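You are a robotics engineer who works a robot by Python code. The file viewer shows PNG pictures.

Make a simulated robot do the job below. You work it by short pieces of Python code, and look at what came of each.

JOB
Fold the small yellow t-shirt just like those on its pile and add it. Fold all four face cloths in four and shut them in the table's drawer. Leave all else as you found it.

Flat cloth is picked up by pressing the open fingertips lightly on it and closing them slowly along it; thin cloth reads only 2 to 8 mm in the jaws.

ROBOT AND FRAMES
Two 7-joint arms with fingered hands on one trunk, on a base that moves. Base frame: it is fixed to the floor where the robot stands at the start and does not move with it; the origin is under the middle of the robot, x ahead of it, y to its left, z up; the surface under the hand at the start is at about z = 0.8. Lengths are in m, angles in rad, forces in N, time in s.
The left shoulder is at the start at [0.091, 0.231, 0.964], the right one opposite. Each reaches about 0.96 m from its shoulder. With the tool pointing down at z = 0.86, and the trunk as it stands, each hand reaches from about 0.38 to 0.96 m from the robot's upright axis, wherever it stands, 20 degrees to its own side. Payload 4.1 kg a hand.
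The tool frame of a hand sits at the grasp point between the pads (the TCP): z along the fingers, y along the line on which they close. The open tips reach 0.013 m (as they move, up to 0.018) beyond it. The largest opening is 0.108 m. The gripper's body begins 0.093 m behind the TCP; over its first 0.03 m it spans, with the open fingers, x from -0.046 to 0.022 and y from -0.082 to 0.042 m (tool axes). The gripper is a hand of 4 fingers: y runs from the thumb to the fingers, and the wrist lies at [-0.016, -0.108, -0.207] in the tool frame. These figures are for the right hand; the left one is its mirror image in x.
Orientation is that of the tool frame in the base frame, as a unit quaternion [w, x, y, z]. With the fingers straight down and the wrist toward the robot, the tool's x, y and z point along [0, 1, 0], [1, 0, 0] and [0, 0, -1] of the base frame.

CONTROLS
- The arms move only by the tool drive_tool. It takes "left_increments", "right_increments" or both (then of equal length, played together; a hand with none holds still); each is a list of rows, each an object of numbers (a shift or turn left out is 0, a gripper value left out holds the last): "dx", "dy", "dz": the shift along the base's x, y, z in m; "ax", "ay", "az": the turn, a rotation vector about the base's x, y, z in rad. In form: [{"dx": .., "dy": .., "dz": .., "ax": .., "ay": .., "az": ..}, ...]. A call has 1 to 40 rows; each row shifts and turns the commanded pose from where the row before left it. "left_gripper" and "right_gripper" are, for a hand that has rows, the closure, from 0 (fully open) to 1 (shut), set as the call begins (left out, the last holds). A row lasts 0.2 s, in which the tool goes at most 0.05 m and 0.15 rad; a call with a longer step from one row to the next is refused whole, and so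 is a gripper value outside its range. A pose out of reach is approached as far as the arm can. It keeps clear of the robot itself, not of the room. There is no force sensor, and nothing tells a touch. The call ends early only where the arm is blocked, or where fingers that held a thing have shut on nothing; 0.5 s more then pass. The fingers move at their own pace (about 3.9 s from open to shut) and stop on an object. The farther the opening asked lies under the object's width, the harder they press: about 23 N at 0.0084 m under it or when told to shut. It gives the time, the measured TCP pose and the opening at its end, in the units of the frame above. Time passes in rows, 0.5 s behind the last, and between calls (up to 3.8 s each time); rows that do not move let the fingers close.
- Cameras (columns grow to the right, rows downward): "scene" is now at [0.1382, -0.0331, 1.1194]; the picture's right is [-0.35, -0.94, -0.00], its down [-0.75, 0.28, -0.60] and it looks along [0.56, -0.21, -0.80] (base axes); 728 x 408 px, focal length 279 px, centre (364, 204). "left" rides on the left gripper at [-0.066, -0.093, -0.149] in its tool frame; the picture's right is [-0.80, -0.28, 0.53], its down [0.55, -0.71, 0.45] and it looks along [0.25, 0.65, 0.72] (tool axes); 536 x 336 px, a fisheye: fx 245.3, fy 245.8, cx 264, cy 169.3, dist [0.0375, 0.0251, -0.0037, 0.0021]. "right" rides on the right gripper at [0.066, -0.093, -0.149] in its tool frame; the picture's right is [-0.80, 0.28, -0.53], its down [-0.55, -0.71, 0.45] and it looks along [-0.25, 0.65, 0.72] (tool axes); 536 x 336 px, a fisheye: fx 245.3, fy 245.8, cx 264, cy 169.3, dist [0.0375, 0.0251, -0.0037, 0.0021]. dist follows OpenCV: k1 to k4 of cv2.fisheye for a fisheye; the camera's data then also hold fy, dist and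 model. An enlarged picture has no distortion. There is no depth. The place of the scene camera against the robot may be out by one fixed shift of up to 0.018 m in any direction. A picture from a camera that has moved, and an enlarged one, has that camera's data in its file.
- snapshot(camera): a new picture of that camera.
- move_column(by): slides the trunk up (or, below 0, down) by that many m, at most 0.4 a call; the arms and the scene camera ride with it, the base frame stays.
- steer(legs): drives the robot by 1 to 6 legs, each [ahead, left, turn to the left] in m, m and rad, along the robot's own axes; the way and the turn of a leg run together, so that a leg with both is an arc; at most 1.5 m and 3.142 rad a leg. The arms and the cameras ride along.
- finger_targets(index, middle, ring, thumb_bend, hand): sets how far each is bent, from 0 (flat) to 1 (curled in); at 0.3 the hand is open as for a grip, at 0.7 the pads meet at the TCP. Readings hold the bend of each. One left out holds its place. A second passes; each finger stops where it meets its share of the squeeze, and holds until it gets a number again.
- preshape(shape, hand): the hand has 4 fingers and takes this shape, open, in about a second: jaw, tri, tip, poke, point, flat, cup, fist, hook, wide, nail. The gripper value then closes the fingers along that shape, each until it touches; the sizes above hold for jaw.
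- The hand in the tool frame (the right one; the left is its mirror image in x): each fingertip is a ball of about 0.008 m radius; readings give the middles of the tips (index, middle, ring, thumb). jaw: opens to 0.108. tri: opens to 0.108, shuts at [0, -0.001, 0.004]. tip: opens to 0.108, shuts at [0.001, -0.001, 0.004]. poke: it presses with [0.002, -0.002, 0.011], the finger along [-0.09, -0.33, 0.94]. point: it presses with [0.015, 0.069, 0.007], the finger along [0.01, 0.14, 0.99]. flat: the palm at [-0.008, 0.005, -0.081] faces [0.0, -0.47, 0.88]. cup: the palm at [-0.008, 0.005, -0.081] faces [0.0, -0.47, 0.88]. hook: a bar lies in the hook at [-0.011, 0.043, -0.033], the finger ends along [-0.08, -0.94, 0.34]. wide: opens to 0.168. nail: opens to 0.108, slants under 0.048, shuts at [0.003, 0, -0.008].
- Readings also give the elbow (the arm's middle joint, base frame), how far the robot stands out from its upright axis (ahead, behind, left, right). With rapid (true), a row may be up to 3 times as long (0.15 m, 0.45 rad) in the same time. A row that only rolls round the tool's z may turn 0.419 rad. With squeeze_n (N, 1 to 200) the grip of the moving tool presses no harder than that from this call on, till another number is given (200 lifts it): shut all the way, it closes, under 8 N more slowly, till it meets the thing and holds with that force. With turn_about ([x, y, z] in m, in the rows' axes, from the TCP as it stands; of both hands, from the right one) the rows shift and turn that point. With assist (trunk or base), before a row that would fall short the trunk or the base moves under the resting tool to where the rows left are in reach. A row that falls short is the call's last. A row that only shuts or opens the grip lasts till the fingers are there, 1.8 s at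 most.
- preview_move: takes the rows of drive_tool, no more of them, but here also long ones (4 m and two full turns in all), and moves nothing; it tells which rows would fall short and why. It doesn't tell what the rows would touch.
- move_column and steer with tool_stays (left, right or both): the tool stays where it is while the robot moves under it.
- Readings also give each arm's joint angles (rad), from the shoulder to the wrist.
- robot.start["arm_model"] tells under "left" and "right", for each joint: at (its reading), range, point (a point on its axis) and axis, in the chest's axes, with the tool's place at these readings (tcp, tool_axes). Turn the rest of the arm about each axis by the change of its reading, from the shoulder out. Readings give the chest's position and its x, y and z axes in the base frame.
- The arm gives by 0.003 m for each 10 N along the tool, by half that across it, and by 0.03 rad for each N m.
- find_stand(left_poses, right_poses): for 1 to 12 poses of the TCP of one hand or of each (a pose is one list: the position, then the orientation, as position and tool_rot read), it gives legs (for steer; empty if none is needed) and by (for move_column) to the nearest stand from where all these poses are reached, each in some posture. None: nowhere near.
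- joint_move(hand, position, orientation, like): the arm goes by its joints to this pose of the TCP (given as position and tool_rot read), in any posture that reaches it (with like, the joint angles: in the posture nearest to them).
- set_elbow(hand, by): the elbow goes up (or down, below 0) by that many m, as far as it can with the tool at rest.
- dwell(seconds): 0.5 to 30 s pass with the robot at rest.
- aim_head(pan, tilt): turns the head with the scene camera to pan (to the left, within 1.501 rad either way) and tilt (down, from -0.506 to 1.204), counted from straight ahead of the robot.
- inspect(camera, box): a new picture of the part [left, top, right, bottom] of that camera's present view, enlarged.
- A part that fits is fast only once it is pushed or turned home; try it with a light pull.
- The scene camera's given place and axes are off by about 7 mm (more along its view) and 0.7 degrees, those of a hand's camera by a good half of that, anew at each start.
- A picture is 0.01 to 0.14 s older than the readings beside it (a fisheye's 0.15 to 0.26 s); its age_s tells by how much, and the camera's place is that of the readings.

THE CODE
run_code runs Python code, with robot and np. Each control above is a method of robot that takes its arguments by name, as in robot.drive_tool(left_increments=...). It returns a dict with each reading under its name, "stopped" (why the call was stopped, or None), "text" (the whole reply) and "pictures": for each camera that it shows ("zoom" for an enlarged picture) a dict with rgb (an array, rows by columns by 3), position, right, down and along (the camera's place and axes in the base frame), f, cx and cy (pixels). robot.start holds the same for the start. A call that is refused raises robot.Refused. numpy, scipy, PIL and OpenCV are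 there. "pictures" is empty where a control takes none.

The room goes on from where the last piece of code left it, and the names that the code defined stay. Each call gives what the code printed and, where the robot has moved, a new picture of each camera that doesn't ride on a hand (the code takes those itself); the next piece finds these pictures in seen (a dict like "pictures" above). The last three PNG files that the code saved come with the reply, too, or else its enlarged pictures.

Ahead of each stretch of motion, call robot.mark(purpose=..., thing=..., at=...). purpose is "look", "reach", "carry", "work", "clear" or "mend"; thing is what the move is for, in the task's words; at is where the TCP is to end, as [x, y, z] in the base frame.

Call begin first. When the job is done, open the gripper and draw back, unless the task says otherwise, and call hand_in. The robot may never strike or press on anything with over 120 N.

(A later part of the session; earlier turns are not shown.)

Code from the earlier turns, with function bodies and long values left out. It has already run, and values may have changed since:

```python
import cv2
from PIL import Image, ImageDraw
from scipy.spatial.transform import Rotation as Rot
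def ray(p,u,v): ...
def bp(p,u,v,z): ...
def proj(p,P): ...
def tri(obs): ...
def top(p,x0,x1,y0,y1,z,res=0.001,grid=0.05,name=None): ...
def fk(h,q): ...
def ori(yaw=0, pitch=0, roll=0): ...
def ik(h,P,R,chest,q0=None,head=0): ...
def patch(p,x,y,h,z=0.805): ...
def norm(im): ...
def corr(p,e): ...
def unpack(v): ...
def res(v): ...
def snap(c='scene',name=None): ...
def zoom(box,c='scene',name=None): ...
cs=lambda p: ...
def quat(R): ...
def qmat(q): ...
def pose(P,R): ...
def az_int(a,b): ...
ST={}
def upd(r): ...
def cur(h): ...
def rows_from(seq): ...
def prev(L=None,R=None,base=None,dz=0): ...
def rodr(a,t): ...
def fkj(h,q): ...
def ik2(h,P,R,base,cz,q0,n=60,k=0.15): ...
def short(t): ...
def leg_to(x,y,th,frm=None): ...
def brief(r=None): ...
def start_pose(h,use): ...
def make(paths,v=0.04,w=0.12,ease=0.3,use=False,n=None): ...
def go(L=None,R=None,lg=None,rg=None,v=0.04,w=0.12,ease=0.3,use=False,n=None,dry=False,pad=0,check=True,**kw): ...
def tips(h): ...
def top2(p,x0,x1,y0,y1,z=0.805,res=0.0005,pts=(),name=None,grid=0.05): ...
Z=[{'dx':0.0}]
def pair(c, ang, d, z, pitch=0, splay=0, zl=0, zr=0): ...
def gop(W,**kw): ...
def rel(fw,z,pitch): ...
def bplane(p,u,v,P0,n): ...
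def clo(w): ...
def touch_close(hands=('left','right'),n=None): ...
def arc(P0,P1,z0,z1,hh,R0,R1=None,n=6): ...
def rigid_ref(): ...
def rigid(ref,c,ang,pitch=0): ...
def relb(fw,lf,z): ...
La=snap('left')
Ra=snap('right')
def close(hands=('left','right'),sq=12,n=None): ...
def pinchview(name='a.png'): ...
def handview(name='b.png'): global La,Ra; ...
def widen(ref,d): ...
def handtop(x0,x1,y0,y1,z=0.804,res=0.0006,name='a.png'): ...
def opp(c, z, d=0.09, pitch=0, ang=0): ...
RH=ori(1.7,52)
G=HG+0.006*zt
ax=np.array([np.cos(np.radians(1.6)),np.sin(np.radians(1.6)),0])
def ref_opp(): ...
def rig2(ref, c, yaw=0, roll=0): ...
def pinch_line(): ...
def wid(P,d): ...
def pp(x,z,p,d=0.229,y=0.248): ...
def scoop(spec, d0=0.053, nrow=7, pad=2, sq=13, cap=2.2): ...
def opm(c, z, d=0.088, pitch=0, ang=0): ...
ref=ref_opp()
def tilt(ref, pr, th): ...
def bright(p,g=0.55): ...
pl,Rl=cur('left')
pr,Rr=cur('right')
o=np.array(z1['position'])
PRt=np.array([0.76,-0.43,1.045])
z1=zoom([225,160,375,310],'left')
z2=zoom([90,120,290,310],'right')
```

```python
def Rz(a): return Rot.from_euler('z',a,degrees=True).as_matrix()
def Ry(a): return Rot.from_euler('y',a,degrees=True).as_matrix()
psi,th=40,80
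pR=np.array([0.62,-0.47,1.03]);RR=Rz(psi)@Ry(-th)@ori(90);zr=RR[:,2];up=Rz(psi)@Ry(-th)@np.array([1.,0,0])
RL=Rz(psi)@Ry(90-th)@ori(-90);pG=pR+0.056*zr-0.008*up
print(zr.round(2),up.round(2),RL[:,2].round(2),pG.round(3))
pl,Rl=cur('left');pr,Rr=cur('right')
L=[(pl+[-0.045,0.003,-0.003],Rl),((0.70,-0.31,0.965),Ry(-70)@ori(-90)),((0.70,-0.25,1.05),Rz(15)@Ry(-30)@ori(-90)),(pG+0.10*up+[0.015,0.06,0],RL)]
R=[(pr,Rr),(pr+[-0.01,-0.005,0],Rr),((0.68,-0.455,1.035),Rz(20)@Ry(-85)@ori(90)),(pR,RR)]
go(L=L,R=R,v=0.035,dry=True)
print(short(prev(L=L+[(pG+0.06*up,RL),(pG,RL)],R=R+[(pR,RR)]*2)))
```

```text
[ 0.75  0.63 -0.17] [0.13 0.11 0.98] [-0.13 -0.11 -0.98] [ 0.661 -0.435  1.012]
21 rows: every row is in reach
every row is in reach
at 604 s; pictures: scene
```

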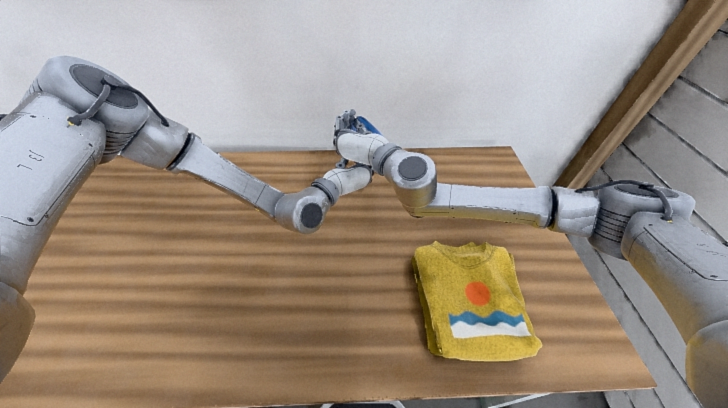

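```python
upd(robot.drive_tool(left_increments=Z*4,left_gripper=clo(0.035)))
go(L=L,R=R,v=0.032,lg=clo(0.06))
brief();handview('c.png');zs=zoom([280,110,420,250],'scene','a.png')
z1=zoom([130,110,430,336],'left');z2=zoom([80,110,320,320],'right');Image.fromarray(np.hstack([bright(z1,0.7),bright(z2,0.7)])).save('b.png')
```

```text
t 611.9 stopped None base [0.0512, -0.4454, -0.009] chest z 1.2335
  left [ 0.6903 -0.3651  1.1116] ypr [-49.9   0.3  -9.8] w 0.0597 bend [0.48, 0.48, 0.48, 0.48] q [2.2, 0.93, -2.51, 1.8, 0.18, 0.34, 2.06]
  right [ 0.6196 -0.4698  1.031 ] ypr [130.    0.3 -80.3] w 0.0012 bend [0.69, 0.69, 0.71, 0.72] q [0.6, 0.9, -0.91, 1.92, -0.82, 0.39, 0.34]
at 613 s; pictures: scene, c.png, a.png, b.png
```

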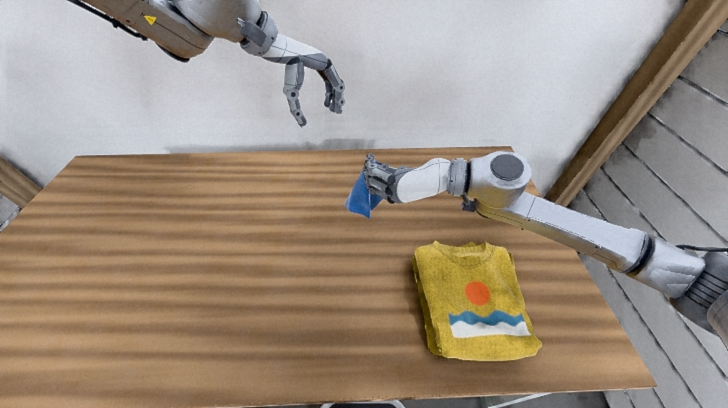

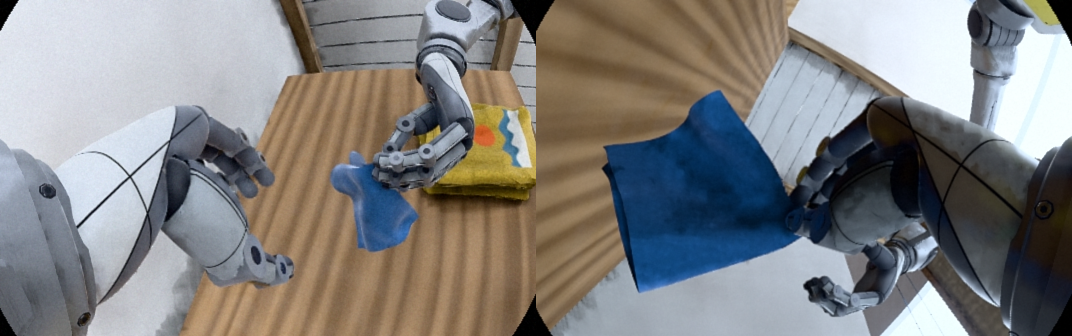

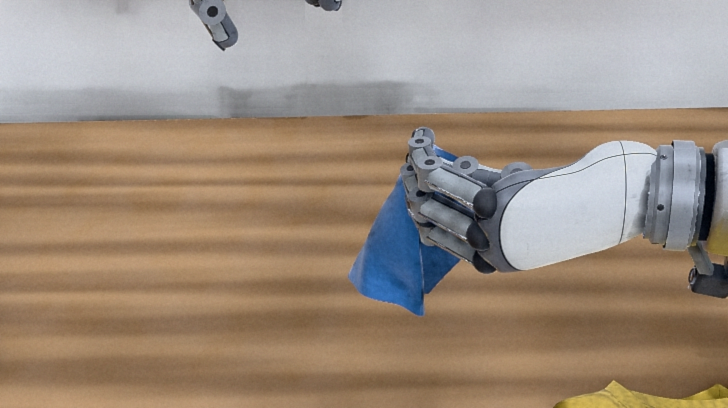

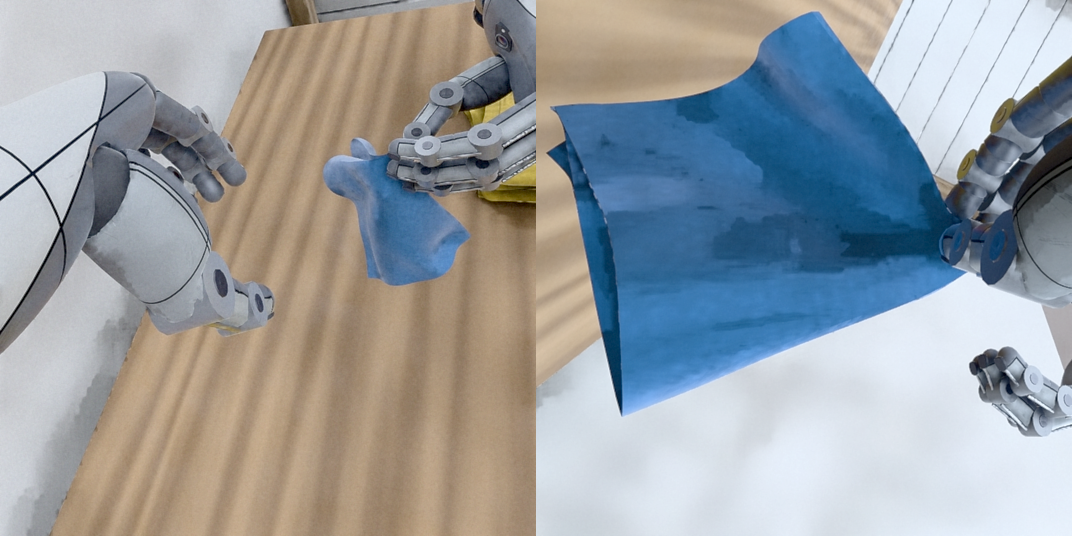

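```python
z1=zoom([320,135,440,260],'left');Image.fromarray(cv2.resize(bright(z1,0.8),None,fx=1.6,fy=1.6,interpolation=cv2.INTER_CUBIC)).save('a.png')
z2=zoom([55,80,285,310],'right');Image.fromarray(cv2.resize(bright(z2,0.6),None,fx=1.6,fy=1.6,interpolation=cv2.INTER_CUBIC)).save('b.png')
zs=zoom([335,145,405,225],'scene');Image.fromarray(cv2.resize(bright(zs,0.8),None,fx=1.4,fy=1.4,interpolation=cv2.INTER_CUBIC)).save('c.png')
```

```text
at 613 s; pictures: a.png, b.png, c.png
```

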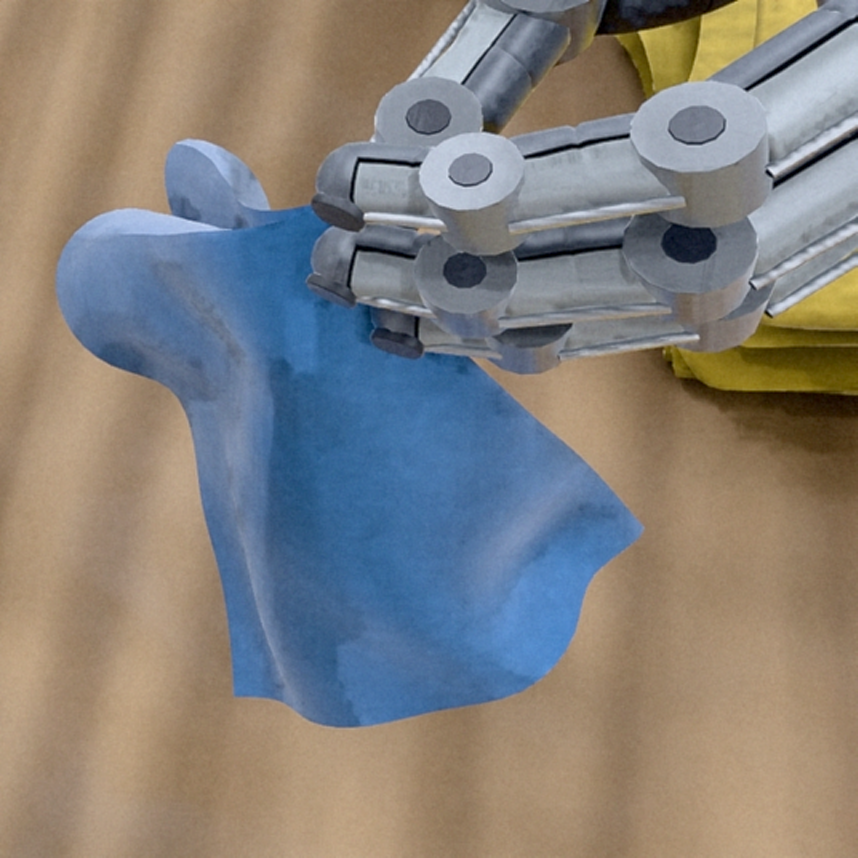

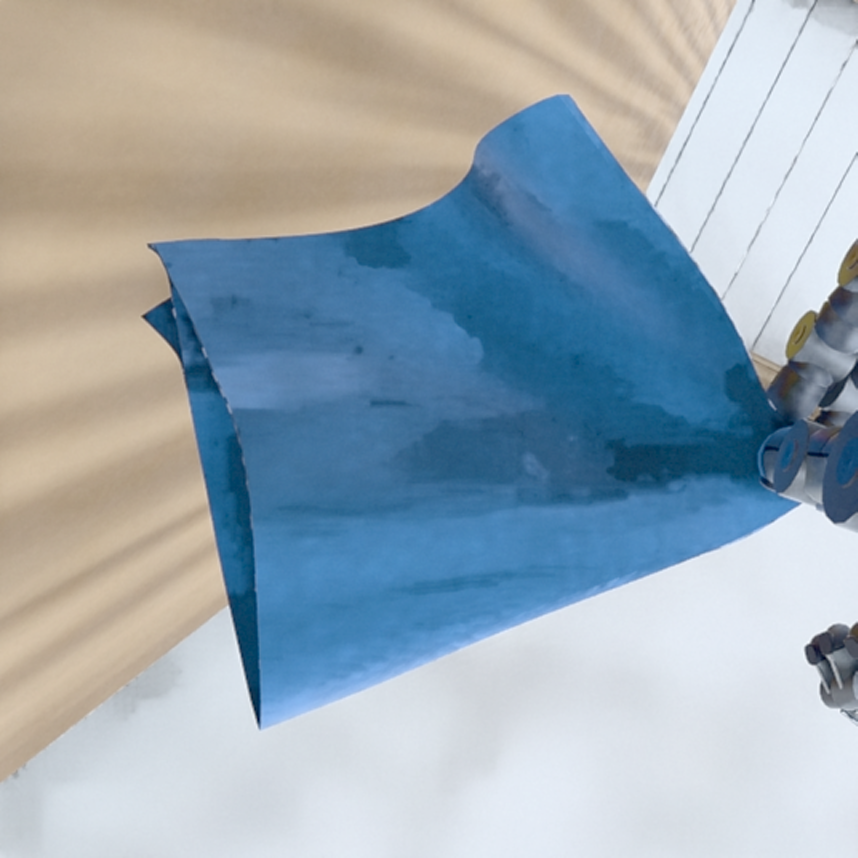

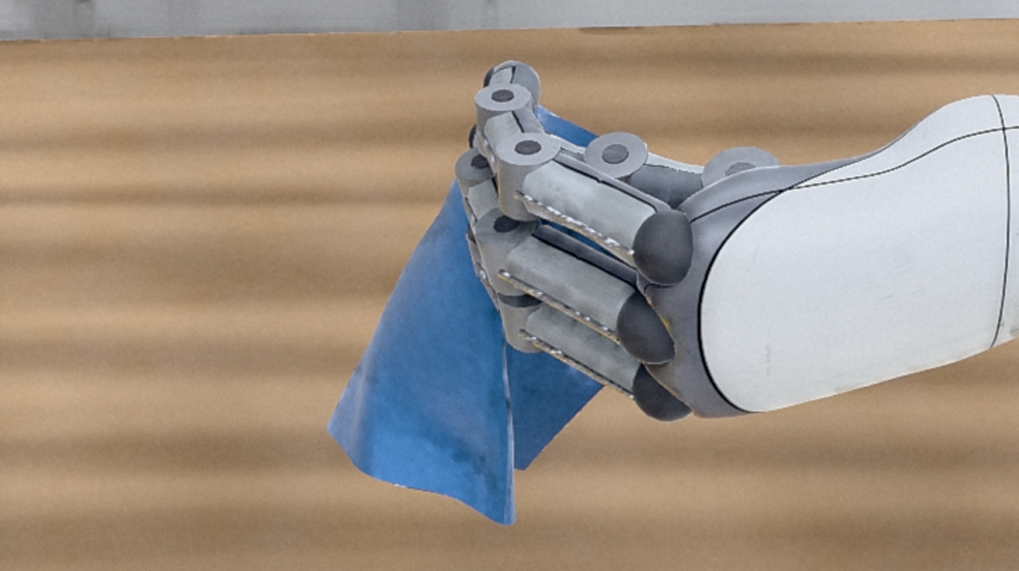

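```python
pr,Rr=cur('right')
def show(n,o):
    X,e=tri(o);print(n,X.round(4),'rel',(X-pr).round(3),'tool',(Rr.T@(X-pr)).round(3),np.linalg.norm(X-pr).round(3),e);return X
f2=show('fold2',[(z1,643/1.6,528/1.6),(z2,568/1.6,96/1.6),(zs,512/1.4,524/1.4)])
c1=show('L1c',[(z2,149/1.6,244/1.6),(zs,522/1.4,469/1.4)])
t1=show('tube1',[(z1,185/1.6,141/1.6),(z2,261/1.6,728/1.6)])
for nm,(u,v) in dict(tube2=(85,228),tube2b=(58,280),L4c=(235,695)).items():
    o=np.array(z1['position']);d=ray(z1,u/1.6,v/1.6);d/=np.linalg.norm(d)
    for t in np.arange(0.24,0.42,0.02):
        X=o+d*t;print(nm,round(t,2),(X-pr).round(3),np.linalg.norm(X-pr).round(3),(proj(z2,X)*1.6).round(),(proj(zs,X)*1.4).round())
```

```text
fold2 [ 0.5675 -0.4646  0.935 ] rel [-0.052  0.005 -0.096] tool [ 0.101  0.037 -0.02 ] 0.109 [array([ 1. , -6.7]), array([-1.9,  0.2]), array([-5.6,  1.2])]
L1c [ 0.6475 -0.4743  0.8636] rel [ 0.028 -0.004 -0.167] tool [ 0.162 -0.022  0.047] 0.17 [array([0.5, 1.1]), array([0.1, 0.9])]
tube1 [ 0.6789 -0.5455  0.958 ] rel [ 0.059 -0.076 -0.073] tool [ 0.072 -0.096  0.009] 0.121 [array([-1.1, -1.7]), array([ 0.4, -3.8])]
tube2 0.24 [0.044 0.03  0.044] 0.069 [850. 569.] [417. -49.]
tube2 0.26 [0.049 0.02  0.028] 0.059 [802. 579.] [454. -13.]
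tube2 0.28 [0.054 0.009 0.011] 0.056 [749. 590.] [488.  22.]
tube2 0.3 [ 0.059 -0.001 -0.005] 0.059 [689. 602.] [521.  55.]
tube2 0.32 [ 0.064 -0.011 -0.022] 0.068 [622. 616.] [552.  86.]
tube2 0.34 [ 0.069 -0.021 -0.038] 0.081 [546. 632.] [581. 115.]
tube2 0.36 [ 0.074 -0.032 -0.054] 0.097 [459. 650.] [609. 144.]
tube2 0.38 [ 0.079 -0.042 -0.071] 0.114 [358. 671.] [636. 170.]
tube2 0.4 [ 0.084 -0.052 -0.087] 0.132 [240. 695.] [662. 196.]
tube2b 0.24 [0.047 0.038 0.04 ] 0.073 [833. 558.] [387. -45.]
tube2b 0.26 [0.052 0.029 0.023] 0.064 [784. 566.] [422.  -8.]
tube2b 0.28 [0.058 0.019 0.007] 0.061 [731. 575.] [454.  26.]
tube2b 0.3 [ 0.063  0.01  -0.01 ] 0.065 [672. 585.] [485.  59.]
tube2b 0.32 [ 0.068  0.    -0.027] 0.074 [607. 596.] [514.  90.]
tube2b 0.34 [ 0.074 -0.009 -0.044] 0.086 [534. 608.] [542. 119.]
tube2b 0.36 [ 0.079 -0.019 -0.061] 0.101 [452. 621.] [568. 147.]
tube2b 0.38 [ 0.084 -0.028 -0.077] 0.118 [359. 637.] [594. 174.]
tube2b 0.4 [ 0.09  -0.038 -0.094] 0.135 [253. 654.] [618. 199.]
L4c 0.24 [0.011 0.094 0.01 ] 0.095 [800. 387.] [192. 121.]
L4c 0.26 [ 0.014  0.089 -0.009] 0.09 [757. 375.] [216. 166.]
L4c 0.28 [ 0.016  0.084 -0.028] 0.09 [712. 362.] [239. 209.]
L4c 0.3 [ 0.018  0.079 -0.048] 0.094 [664. 348.] [261. 249.]
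L4c 0.32 [ 0.021  0.074 -0.067] 0.102 [613. 334.] [281. 288.]
L4c 0.34 [ 0.023  0.069 -0.086] 0.113 [560. 319.] [301. 325.]
L4c 0.36 [ 0.025  0.064 -0.105] 0.126 [503. 303.] [319. 359.]
L4c 0.38 [ 0.028  0.06  -0.125] 0.141 [444. 286.] [337. 392.]
L4c 0.4 [ 0.03   0.055 -0.144] 0.157 [380. 267.] [354. 424.]
at 613 s; pictures: none, as the robot has not moved
```

```python
th=52;pR=np.array([0.73,-0.45,1.035]);M=Ry(-th);RR=M@ori(90);RL=M@ori(-90);zt_=RR[:,2];xl=M@np.array([-1.,0,0])
pG=pR+0.095*xl
L=[((0.67,-0.29,1.10),Rz(20)@Ry(-10)@ori(-90)),(pG-0.05*zt_+[0,0.16,0.02],Ry(-40)@ori(-90)),(pG-0.05*zt_+0.008*xl+[0,0.115,0],RL)]
R=[((0.65,-0.47,1.033),Rz(28)@Ry(-72)@ori(90)),((0.71,-0.455,1.035),Rz(6)@Ry(-56)@ori(90)),(pR,RR)]
go(L=L,R=R,v=0.03,dry=True)
go(L=L,R=R,v=0.03,lg=clo(0.05))
brief();handview('c.png');zs=zoom([300,110,430,240],'scene','a.png')
z1=zoom([200,60,420,280],'left');z2=zoom([80,110,300,320],'right');Image.fromarray(np.hstack([bright(z1,0.7),bright(z2,0.7)])).save('b.png')
```

```text
13 rows: every row is in reach
t 615.8 stopped None base [0.0512, -0.4454, -0.009] chest z 1.2345
  left [ 0.6273 -0.3345  0.9841] ypr [-89.9  -0.1  52.1] w 0.0501 bend [0.52, 0.51, 0.52, 0.51] q [1.72, 1.08, -2.36, 2.22, -0.65, -0.68, 1.25]
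  right [ 0.7313 -0.4503  1.0343] ypr [ 89.9  -0.1 -52. ] w 0.0006 bend [0.68, 0.68, 0.71, 0.72] q [1.71, 0.85, -2.04, 1.95, -0.18, -0.5, 0.99]
at 619 s; pictures: scene, c.png, a.png, b.png
```

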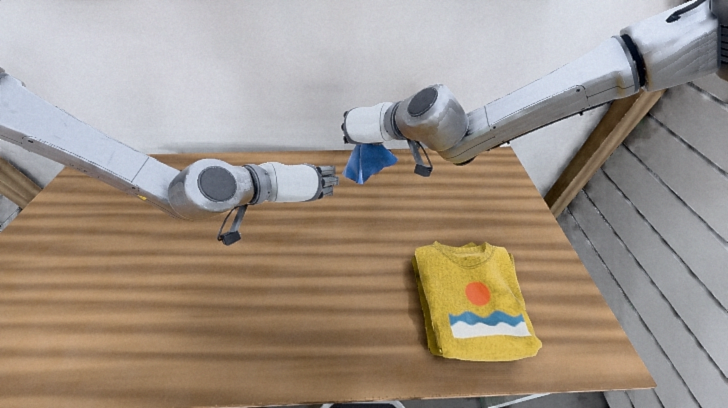

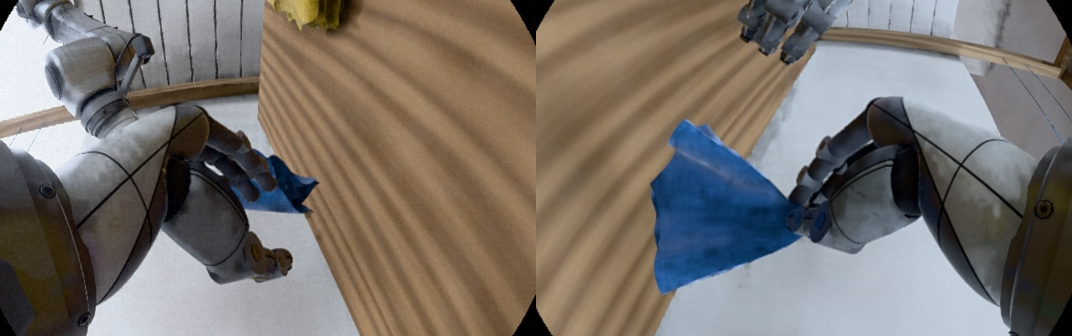

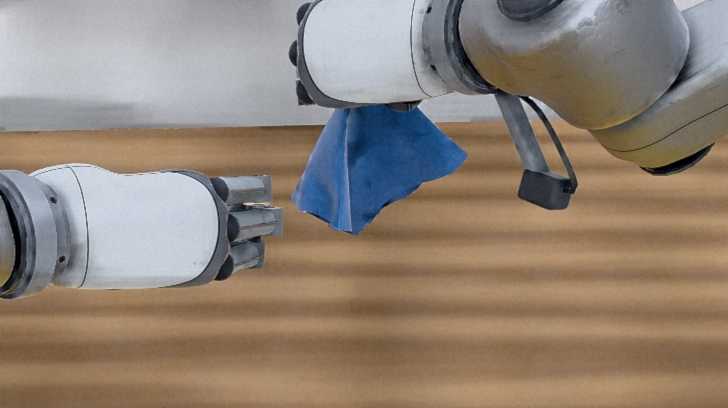

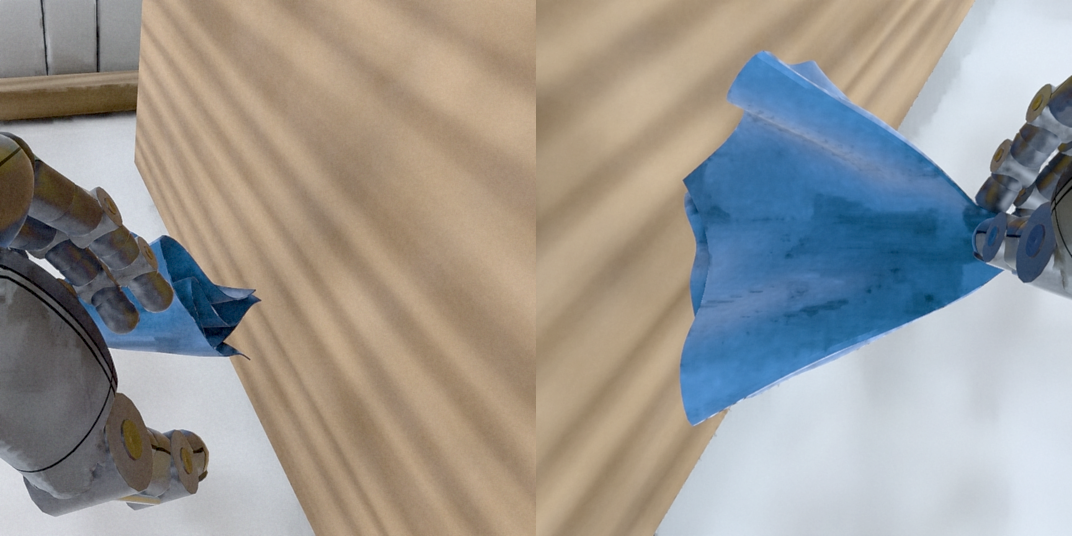

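```python
brief()
print(G,ax,RH)
```

```text
t 615.8 stopped None base [0.0512, -0.4454, -0.009] chest z 1.2345
  left [ 0.6273 -0.3345  0.9841] ypr [-89.9  -0.1  52.1] w 0.0501 bend [0.52, 0.51, 0.52, 0.51] q [1.72, 1.08, -2.36, 2.22, -0.65, -0.68, 1.25]
  right [ 0.7313 -0.4503  1.0343] ypr [ 89.9  -0.1 -52. ] w 0.0006 bend [0.68, 0.68, 0.71, 0.72] q [1.71, 0.85, -2.04, 1.95, -0.18, -0.5, 0.99]
[0.21222598 0.20414026 0.71830603] [0.99961012 0.02792164 0.        ] [[-0.02966624  0.6153905   0.78766392]
 [ 0.99955986  0.01826436  0.02337732]
 [ 0.          0.78801075 -0.61566148]]
at 619 s; pictures: none, as the robot has not moved
```

```python
S=snap('scene','s.png');handview('b.png')
Zs=zoom([280,100,480,300],'scene','z.png')
pr,Rr=cur('right');pl,Rl=cur('left')
print(proj(S,pr),proj(S,pl),proj(La,pr),proj(La,pl),proj(Ra,pr),proj(Ra,pl))
print(S['position'],La['position'],Ra['position'])
```

```text
[362.37577275 135.35020846] [309.28599806 183.68448063] [202.50517204 195.75744133] [270.97262335 218.31176052] [263.87401665 216.23664136] [237.71388361  25.66781639]
[ 0.19897571 -0.4457931   1.41445642] [ 0.46900283 -0.2419082   1.02867012] [ 0.57676925 -0.54276303  1.0749136 ]
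at 619 s; pictures: s.png, b.png, z.png
```

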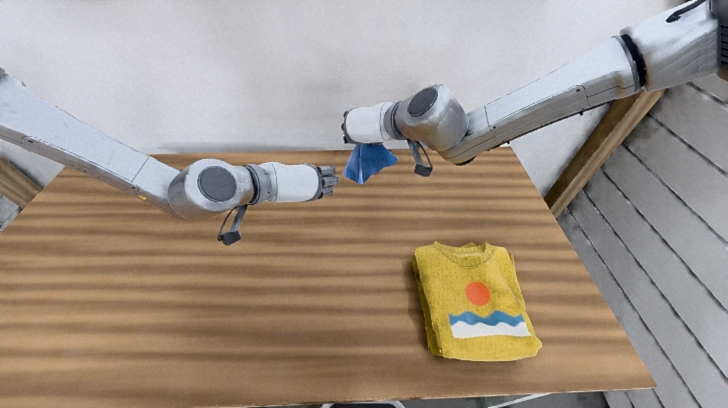

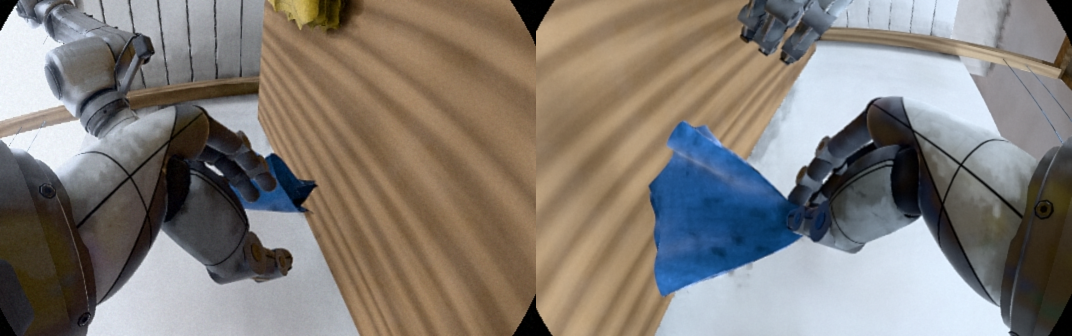

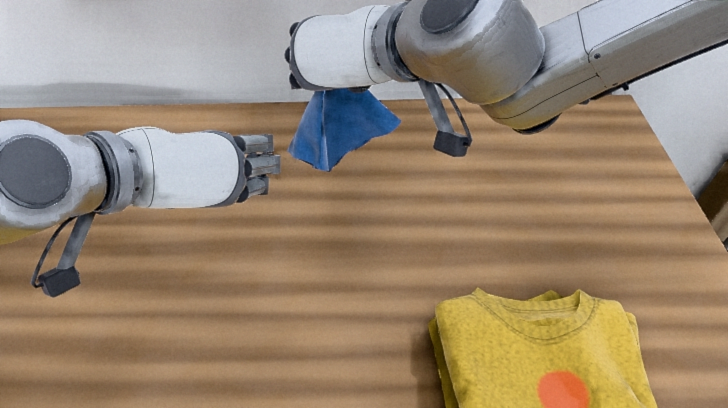

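```python
Zs=zoom([330,130,410,195],'scene');Zl=zoom([235,135,335,235],'left');Zr=zoom([95,100,290,310],'right')
Image.fromarray(bright(Zs)).save('zs.png');Image.fromarray(bright(Zl)).save('zl.png');Image.fromarray(bright(Zr)).save('zr.png')
print(Zs['rgb'].shape,Zl['rgb'].shape,Zr['rgb'].shape)
```

```text
(408, 728, 3) (536, 536, 3) (536, 536, 3)
at 619 s; pictures: zs.png, zl.png, zr.png
```

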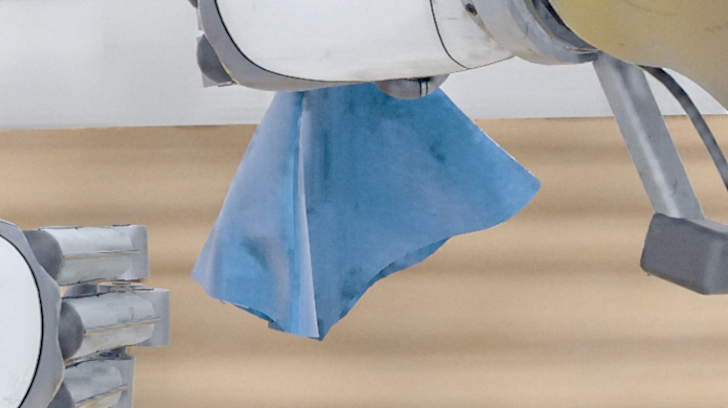

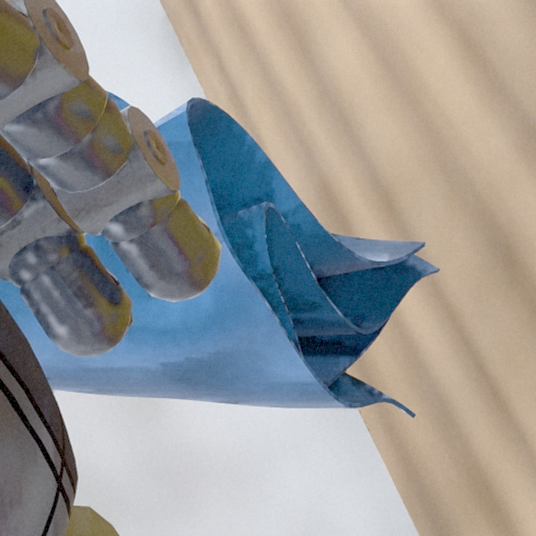

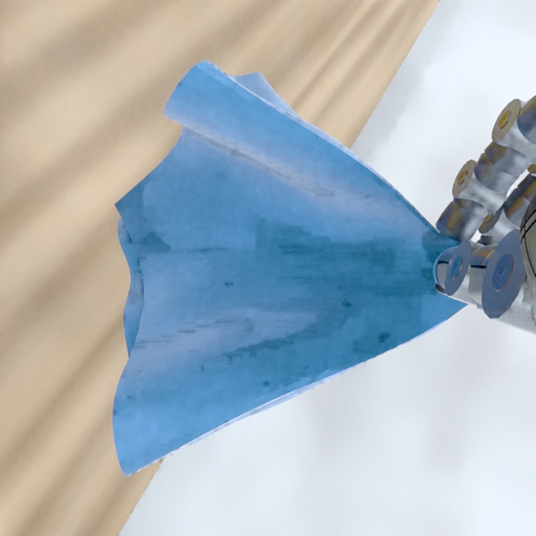

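```python
show('outer',[(Zl,192,100),(Zr,165,110),(Zs,319,337)])
show('outer b',[(Zl,192,100),(Zr,200,62)])
show('outer c',[(Zl,192,100),(Zs,319,337)])
show('outer d',[(Zl,192,100),(Zr,180,80)])
show('outer e',[(Zl,192,100),(Zr,165,110)])
show('left bulge',[(Zl,345,405),(Zr,262,74),(Zs,192,274)])
show('corner',[(Zl,423,243),(Zr,116,205)])
show('corner2',[(Zl,438,270),(Zr,116,205)])
show('corner3',[(Zl,414,415),(Zs,192,274)])
show('far tube',[(Zr,128,476),(Zs,540,183)])
for d in np.arange(0.16,0.36,0.02):
    X=np.array(Zl['position'])+d*ray(Zl,268,204);print(round(d,2),X.round(3),np.linalg.norm(X-pr).round(3),proj(Zr,X).round(),proj(Zs,X).round())
print(Rr.round(2))
```

```text
outer [ 0.6724 -0.4518  0.9401] rel [-0.059 -0.001 -0.094] tool [ 0.11  -0.001  0.012] 0.111 [array([ 7.1, -5. ]), array([ 3.6, -2.1]), array([ 2.1, -4.3])]
outer b [ 0.6621 -0.439   0.9475] rel [-0.069  0.011 -0.087] tool [ 0.111  0.011 -0.001] 0.112 [array([-2.3,  2.7]), array([-2.7, -1. ])]
outer c [ 0.6707 -0.4503  0.9416] rel [-0.061 -0.    -0.093] tool [0.11  0.    0.009] 0.111 [array([ 3.7, -5.5]), array([-1.6, -3.8])]
outer d [ 0.6662 -0.445   0.9441] rel [-0.065  0.005 -0.09 ] tool [0.111 0.005 0.004] 0.111 [array([ 2.3, -3.1]), array([3. , 1.2])]
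outer e [ 0.6732 -0.4526  0.9407] rel [-0.058 -0.002 -0.094] tool [ 0.11  -0.002  0.012] 0.11 [array([ 3.4, -4.6]), array([4.6, 1.6])]
left bulge [ 0.7143 -0.3914  0.9225] rel [-0.017  0.059 -0.112] tool [0.098 0.059 0.055] 0.128 [array([-14.7, -21.3]), array([ 5.9, 17.4]), array([-21.4,  16.9])]
corner [ 0.745  -0.4505  0.863 ] rel [ 0.014 -0.    -0.171] tool [0.126 0.    0.116] 0.172 [array([-0.1, -0.1]), array([-0.,  0.])]
corner2 [ 0.7522 -0.4466  0.8568] rel [ 0.021  0.004 -0.177] tool [0.127 0.004 0.126] 0.179 [array([ 3.8, -5.1]), array([4.5, 1.1])]
corner3 [ 0.7548 -0.3983  0.8896] rel [ 0.023  0.052 -0.145] tool [0.099 0.052 0.108] 0.156 [array([-7. , 10.5]), array([3.6, 7.1])]
far tube [ 0.7425 -0.5405  0.9543] rel [ 0.011 -0.09  -0.08 ] tool [ 0.056 -0.09   0.058] 0.121 [array([-0.2, -0.2]), array([ 0. , -0.1])]
0.16 [ 0.584 -0.34   0.976] 0.193 [ 351. -305.] [-13. 446.]
0.18 [ 0.599 -0.352  0.97 ] 0.177 [ 328. -241.] [ 30. 426.]
0.2 [ 0.613 -0.364  0.963] 0.163 [ 306. -180.] [ 72. 408.]
0.22 [ 0.628 -0.376  0.956] 0.149 [ 286. -121.] [111. 390.]
0.24 [ 0.642 -0.388  0.95 ] 0.138 [266. -66.] [149. 374.]
0.26 [ 0.656 -0.401  0.943] 0.128 [247. -13.] [185. 358.]
0.28 [ 0.671 -0.413  0.937] 0.121 [228.  38.] [219. 342.]
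0.3 [ 0.685 -0.425  0.93 ] 0.117 [211.  87.] [252. 328.]
0.32 [ 0.7   -0.437  0.924] 0.116 [194. 133.] [284. 314.]
0.34 [ 0.714 -0.449  0.917] 0.118 [178. 178.] [314. 300.]
[[-0.62  0.    0.79]
 [-0.    1.   -0.  ]
 [-0.79 -0.   -0.62]]
at 619 s; pictures: none, as the robot has not moved
```

```python
def Rx(d): return Rot.from_euler('x',d,degrees=True).as_matrix()
def Rlay(yaw,lean,roll): return Rz(yaw-90)@Rx(-lean)@Ry(-roll)@ori(90)
C0=np.array([0.055,0.195]);u45=np.array([np.cos(np.radians(46.6)),np.sin(np.radians(46.6))])
def PL(s,h): return np.r_[C0+s*u45,0.71+h]
WD=[(PL(-0.03,0.25),Rlay(65,0,38)),(PL(-0.005,0.18),Rlay(65,0,38)),(PL(0.04,0.155),Rlay(65,4,38)),(PL(0.125,0.085),Rlay(60,10,35)),(PL(0.165,0.018),Rlay(55,15,32))]
zt=RH[:,2]
WH=[(np.array([-0.06,0.42,0.90]),ori(-30,10)),(G-0.26*ax-0.04*zt,RH),(G-0.26*ax,RH),(G,RH)]
for b in [(-0.297,0.04,0.14),(-0.36,0.04,0.14),(-0.36,0.10,0.2),(-0.42,0.08,0.2),(-0.40,0.0,0.35),(-0.35,0.15,0.1)]:
    print(b,short(prev(R=WD,base=b)),'|',short(prev(L=WH,base=b)))
```

```text
(-0.297, 0.04, 0.14) right hand would fall short: row 1 (row 1: the arm would meet the robot's body; short by 0.004 m and 0.0 rad; another posture of the arm reaches the last pose; with assist the robot looks for a place from which the rows are in rea | every row is in reach
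(-0.36, 0.04, 0.14) right hand would fall short: row 5 (row 5: the arm would meet the other arm; short by 0.071 m and 0.122 rad; another posture of the arm reaches the last pose; with assist the robot looks for a place from which the rows are in reac | every row is in reach
(-0.36, 0.1, 0.2) every row is in reach | every row is in reach
(-0.42, 0.08, 0.2) every row is in reach | every row is in reach
(-0.4, 0.0, 0.35) right hand would fall short: row 4, 5 (row 4: the arm would meet the other arm; short by 0.037 m and 0.052 rad; another posture of the arm reaches the last pose; with assist the robot looks for a place from which the rows are in r | every row is in reach
(-0.35, 0.15, 0.1) every row is in reach | left hand would fall short: row 1, 2 (row 1: joint 3, 4 at its end (1 is at the shoulder); short by 0.123 m and 0.506 rad; another posture of the arm reaches the last pose; with assist the robot looks for a place from which the ro
at 619 s; pictures: scene
```

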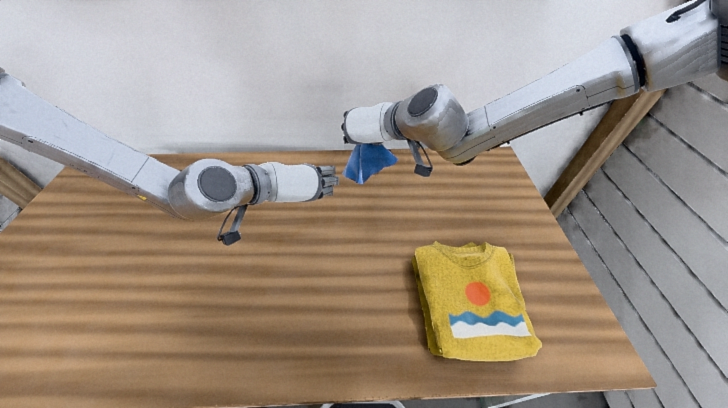

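```python
def rel(w,base):
    bx,by,bh=ST['robot x, y, heading'];M=Rot.from_euler('z',bh-base[2]).as_matrix()
    return (M@(np.array(w[0],float)-[base[0],base[1],0])+[bx,by,0],M@w[1])
for b in [(-0.33,0.10,0.2),(-0.31,0.11,0.18),(-0.30,0.13,0.15)]:
    WLw=(np.array([-0.03,0.45,0.92]),ori(-35,5))
    print(b,short(prev(L=[WLw]*6,R=[(PL(-0.03,0.31),Rlay(65,0,38))]+WD,base=b)),'|',short(prev(L=[WLw]+WH[1:],base=b)))
```

```text
(-0.33, 0.1, 0.2) right hand would fall short: row 1, 2, 3 (row 1: the arm would meet the robot's body; short by 0.057 m and 0.122 rad; another posture of the arm reaches the last pose; with assist the robot looks for a place from which the rows ar | every row is in reach
(-0.31, 0.11, 0.18) right hand would fall short: row 1, 2, 3 (row 1: the arm would meet the robot's body; short by 0.07 m and 0.14 rad; another posture of the arm reaches the last pose; with assist the robot looks for a place from which the rows are  | every row is in reach
(-0.3, 0.13, 0.15) left hand would fall short: row 1, 2, 3, 4, 5, 6 (row 1: joint 3, 4 at its end (1 is at the shoulder); short by 0.126 m and 0.471 rad; another posture of the arm reaches the last pose; with assist the robot looks for a place from  / right hand would fall short: row 1, 2, 3, 4 (row 1: the arm would meet the robot's body; short by 0.105 m and 0.192 rad; another posture of the arm reaches the last pose; with assist the robot looks for a place from which the rows | left hand would fall short: row 1, 2 (row 1: joint 3, 4 at its end (1 is at the shoulder); short by 0.126 m and 0.471 rad; another posture of the arm reaches the last pose; with assist the robot looks for a place from which the ro
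at 619 s; pictures: scene
```

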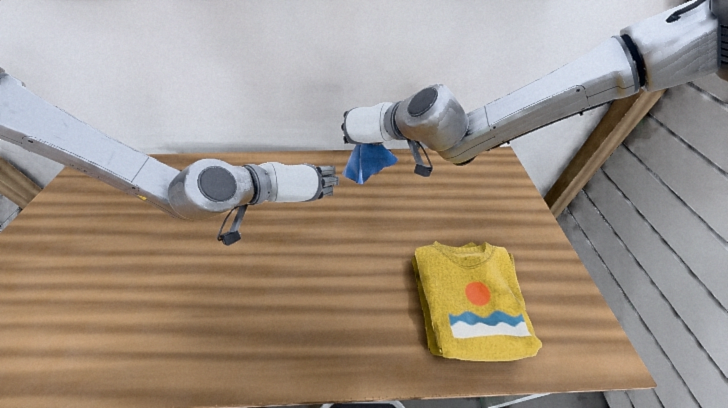

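```python
B1=(-0.39,0.09,0.2)
WRc=(PL(0.0,0.30),Rlay(65,0,40));WLw=(np.array([-0.03,0.47,0.93]),ori(-35,5))
print(short(prev(L=[WLw]*6,R=[WRc]+WD,base=B1)),'|',short(prev(L=[WLw]+WH[1:],base=B1)))
wl=rel(WLw,B1);wr=rel(WRc,B1);print(wl[0],wr[0])
go(L=[(np.array([0.56,-0.25,0.98]),Ry(-30)@ori(-75)),wl],R=[(np.array([0.66,-0.455,1.03]),Rlay(80,0,48)),wr],v=0.025,w=0.09,dry=True)
```

```text
every row is in reach | every row is in reach
[ 0.48220907 -0.14836266  0.93      ] [ 0.50830189 -0.4350143   1.01      ]
15 rows: every row is in reach
at 619 s; pictures: scene
```

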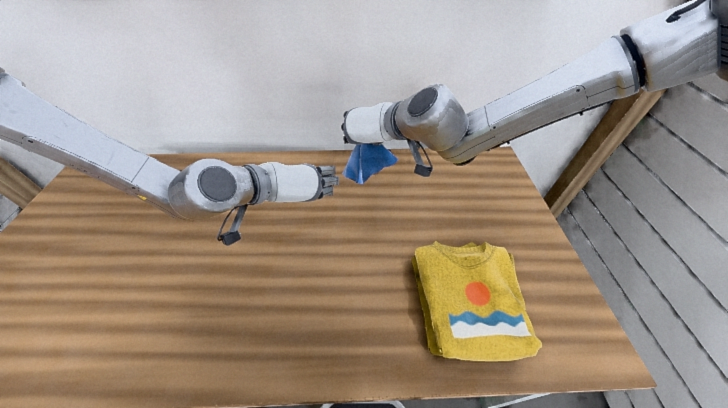

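```python
robot.mark(purpose='carry',thing='blue face cloth',at=[float(x) for x in wr[0]])
go(L=[(np.array([0.56,-0.25,0.98]),Ry(-30)@ori(-75)),wl],R=[(np.array([0.66,-0.455,1.03]),Rlay(80,0,48)),wr],v=0.022,w=0.08,pad=3)
brief();handview('b.png');S=snap('scene')
pr,Rr=cur('right');c=proj(S,pr+[0,0,-0.09]);print(c)
Zs=zoom([c[0]-70,c[1]-50,c[0]+70,c[1]+50],'scene');Image.fromarray(bright(Zs,0.7)).save('zs.png')
```

```text
t 625.0 stopped None base [0.0512, -0.4454, -0.009] chest z 1.2347
  left [ 0.4825 -0.1485  0.93  ] ypr [-47.1   4.9  -0.1] w 0.0501 bend [0.52, 0.51, 0.52, 0.51] q [1.47, 1.72, -2.32, 2.35, -0.27, -0.14, 1.49]
  right [ 0.5077 -0.4351  1.0105] ypr [ 53.   -0.1 -40.1] w 0.0003 bend [0.68, 0.68, 0.71, 0.73] q [1.28, 0.46, -1.59, 2.52, 0.31, -1.96, 0.98]
[356.44889592 246.07914601]
at 626 s; pictures: scene, b.png, zs.png
```

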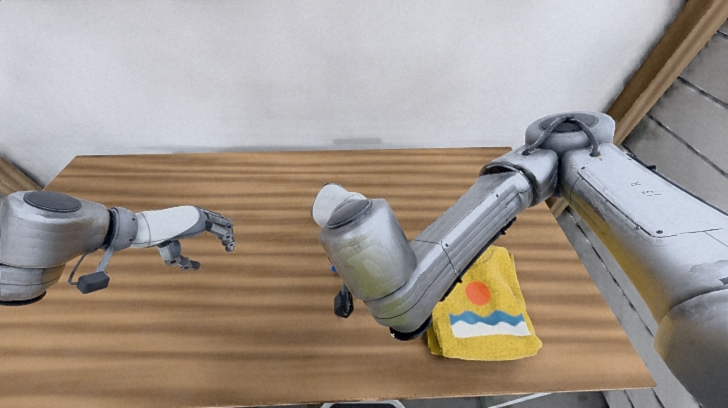

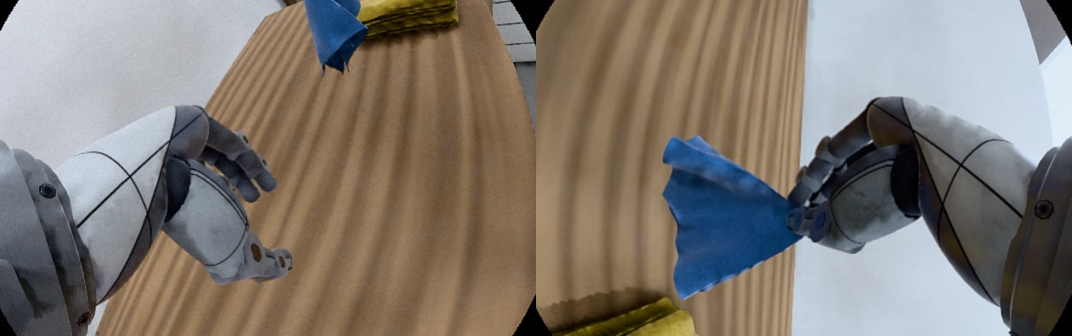

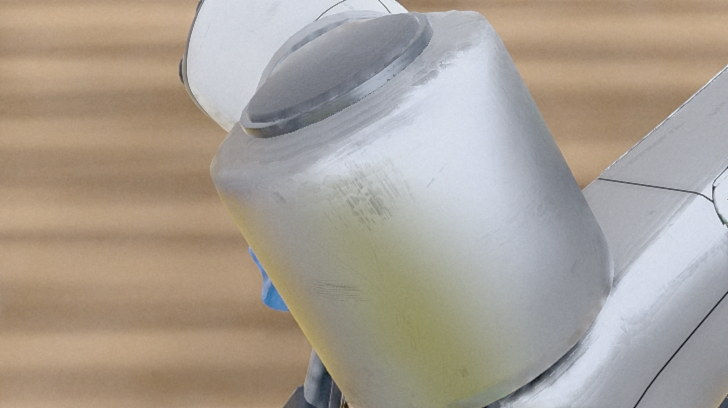

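```python
Zl=zoom([285,0,385,90],'left');Zr=zoom([105,115,290,310],'right')
Image.fromarray(np.hstack([bright(Zl),bright(Zr)])).save('z.png')
```

```text
at 626 s; pictures: z.png
```

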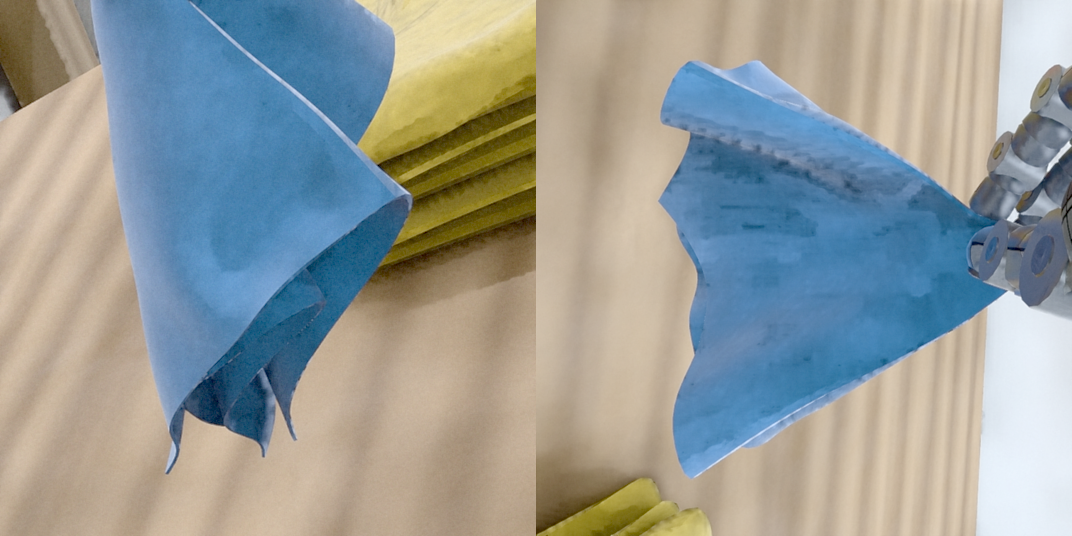

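```python
pr,Rr=cur('right')
def sh(n,o):
    X,e=tri(o);d=X-pr;print(n,X.round(3),'rel(hand yaw90 frame)',(Rz(90-53)@d).round(3),np.linalg.norm(d).round(3),e)
sh('outer tip',[(Zl,410,200),(Zr,155,62)])
sh('outer tip',[(Zl,410,200),(Zr,135,90)])
sh('outer tip',[(Zl,400,230),(Zr,126,120)])
sh('cornerA',[(Zl,296,440),(Zr,123,200)])
sh('bulge',[(Zl,215,372),(Zr,222,62)])
sh('tube',[(Zl,393,40),(Zr,158,476)])
def onr(p,u,v,r):
    o=np.array(p['position']);d=ray(p,u,v);b=(o-pr)@d;c=(o-pr)@(o-pr)-r*r;q=b*b-c
    if q<0: return ['miss',np.sqrt((o-pr)@(o-pr)-b*b).round(3),(Rz(37)@(o-b*d-pr)).round(3)]
    return [(Rz(37)@(o+t*d-pr)).round(3) for t in(-b-np.sqrt(q),-b+np.sqrt(q))]
for n,u,v,r in [('B',265,457,0.175),('CD',168,472,0.17),('inner',322,305,0.113)]: print(n,onr(Zl,u,v,r))
for n,u,v,r in [('tube',158,476,0.121),('A T',160,280,0.142),('A T2',158,355,0.128)]: print(n,onr(Zr,u,v,r))
```

```text
outer tip [ 0.447 -0.385  0.931] rel(hand yaw90 frame) [-0.079  0.003 -0.08 ] 0.112 [array([-6.8, -1.8]), array([-6.2, -1.4])]
outer tip [ 0.448 -0.394  0.925] rel(hand yaw90 frame) [-0.073 -0.003 -0.085] 0.112 [array([0.4, 0.2]), array([0.5, 0.1])]
outer tip [ 0.454 -0.402  0.914] rel(hand yaw90 frame) [-0.063 -0.006 -0.097] 0.115 [array([0.6, 0.2]), array([0.6, 0.1])]
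cornerA [ 0.511 -0.429  0.836] rel(hand yaw90 frame) [-0.001  0.007 -0.174] 0.174 [array([0.1, 0.1]), array([0.1, 0. ])]
bulge [ 0.497 -0.371  0.908] rel(hand yaw90 frame) [-0.047  0.045 -0.103] 0.122 [array([7.8, 3.1]), array([6.4, 1.2])]
tube [ 0.481 -0.52   0.912] rel(hand yaw90 frame) [ 0.03  -0.084 -0.099] 0.133 [array([-7. , -2.7]), array([-8. ,  0.5])]
B [array([-0.137,  0.087, -0.066]), array([ 0.004,  0.017, -0.174])]
CD [array([-0.122,  0.1  , -0.063]), array([ 0.022,  0.045, -0.163])]
inner ['miss', np.float64(0.118), array([-0.057,  0.017, -0.102])]
tube [array([-0.082, -0.089,  0.011]), array([ 0.019, -0.083, -0.086])]
A T [array([-0.114, -0.079,  0.032]), array([ 0.016, -0.021, -0.14 ])]
A T2 [array([-0.098, -0.08 ,  0.019]), array([ 0.019, -0.049, -0.117])]
at 626 s; pictures: none, as the robot has not moved
```

```python
uT=np.array([np.cos(np.radians(35)),np.sin(np.radians(35))]);CT=np.array([0.54,-0.42])
def PT(s,h): return np.r_[CT+s*uT,0.803+h]
WT=[(PT(-0.01,0.18),Rlay(68,0,40)),(PT(0.04,0.152),Rlay(73,4,34)),(PT(0.09,0.12),Rlay(76,9,26)),(PT(0.135,0.08),Rlay(78,14,17))]
robot.mark(purpose='mend',thing='blue face cloth',at=[float(x) for x in WT[-1][0]])
go(R=WT,v=0.014,w=0.06,pad=2)
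brief();handview('b.png');S=snap('scene')
pr,Rr=cur('right');c=proj(S,np.r_[CT+0.07*uT,0.81]);print(c)
Zs=zoom([c[0]-70,c[1]-50,c[0]+70,c[1]+50],'scene');Image.fromarray(bright(Zs,0.7)).save('zs.png')
```

```text
t 630.7 stopped None base [0.0512, -0.4454, -0.009] chest z 1.2346
  left [ 0.4824 -0.1484  0.9299] ypr [-47.1   4.9  -0.1] w 0.0501 bend [0.52, 0.51, 0.52, 0.51] q [1.47, 1.72, -2.32, 2.35, -0.27, -0.14, 1.49]
  right [ 0.6508 -0.3416  0.8826] ypr [ 78.3 -13.7 -16.9] w 0.0003 bend [0.68, 0.68, 0.71, 0.73] q [1.38, 0.42, -1.59, 1.76, 0.94, -0.96, 0.33]
[335.85855681 239.5425888 ]
at 631 s; pictures: scene, b.png, zs.png
```

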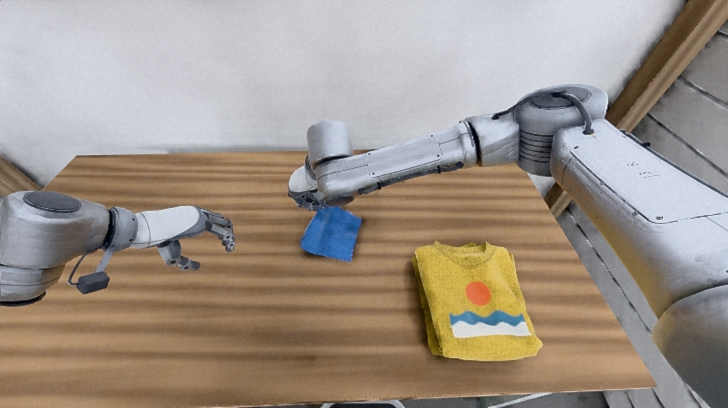

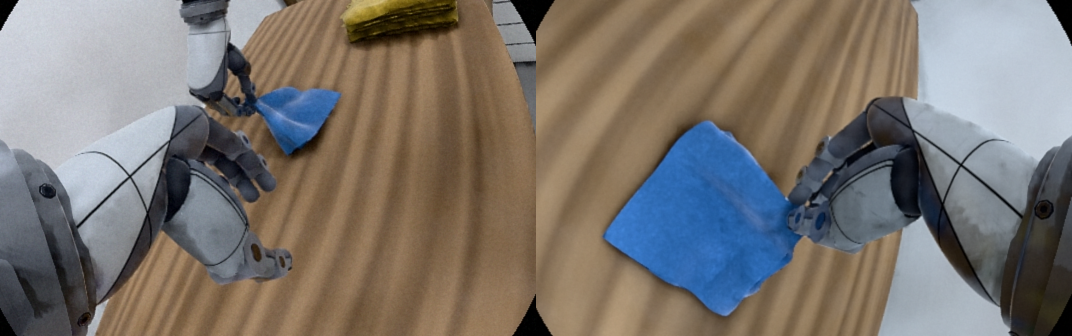

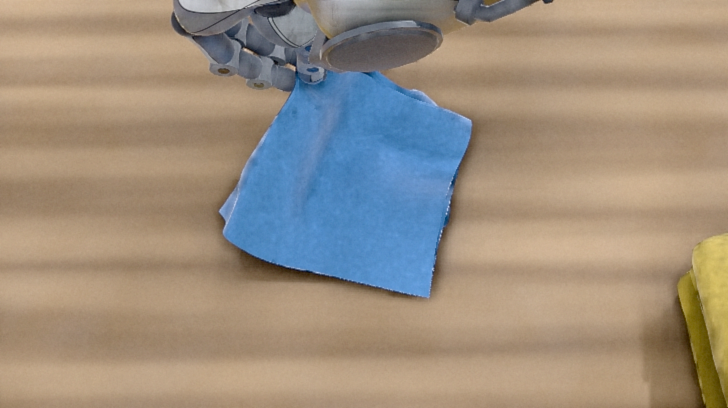

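```python
Zl=zoom([250,70,350,170],'left');Zr=zoom([55,105,275,325],'right')
Image.fromarray(np.hstack([bright(Zl),bright(Zr)])).save('z.png')
Z2=zoom([295,195,375,275],'scene');Image.fromarray(bright(Z2)).save('zs.png')
```

```text
at 631 s; pictures: z.png, zs.png
```

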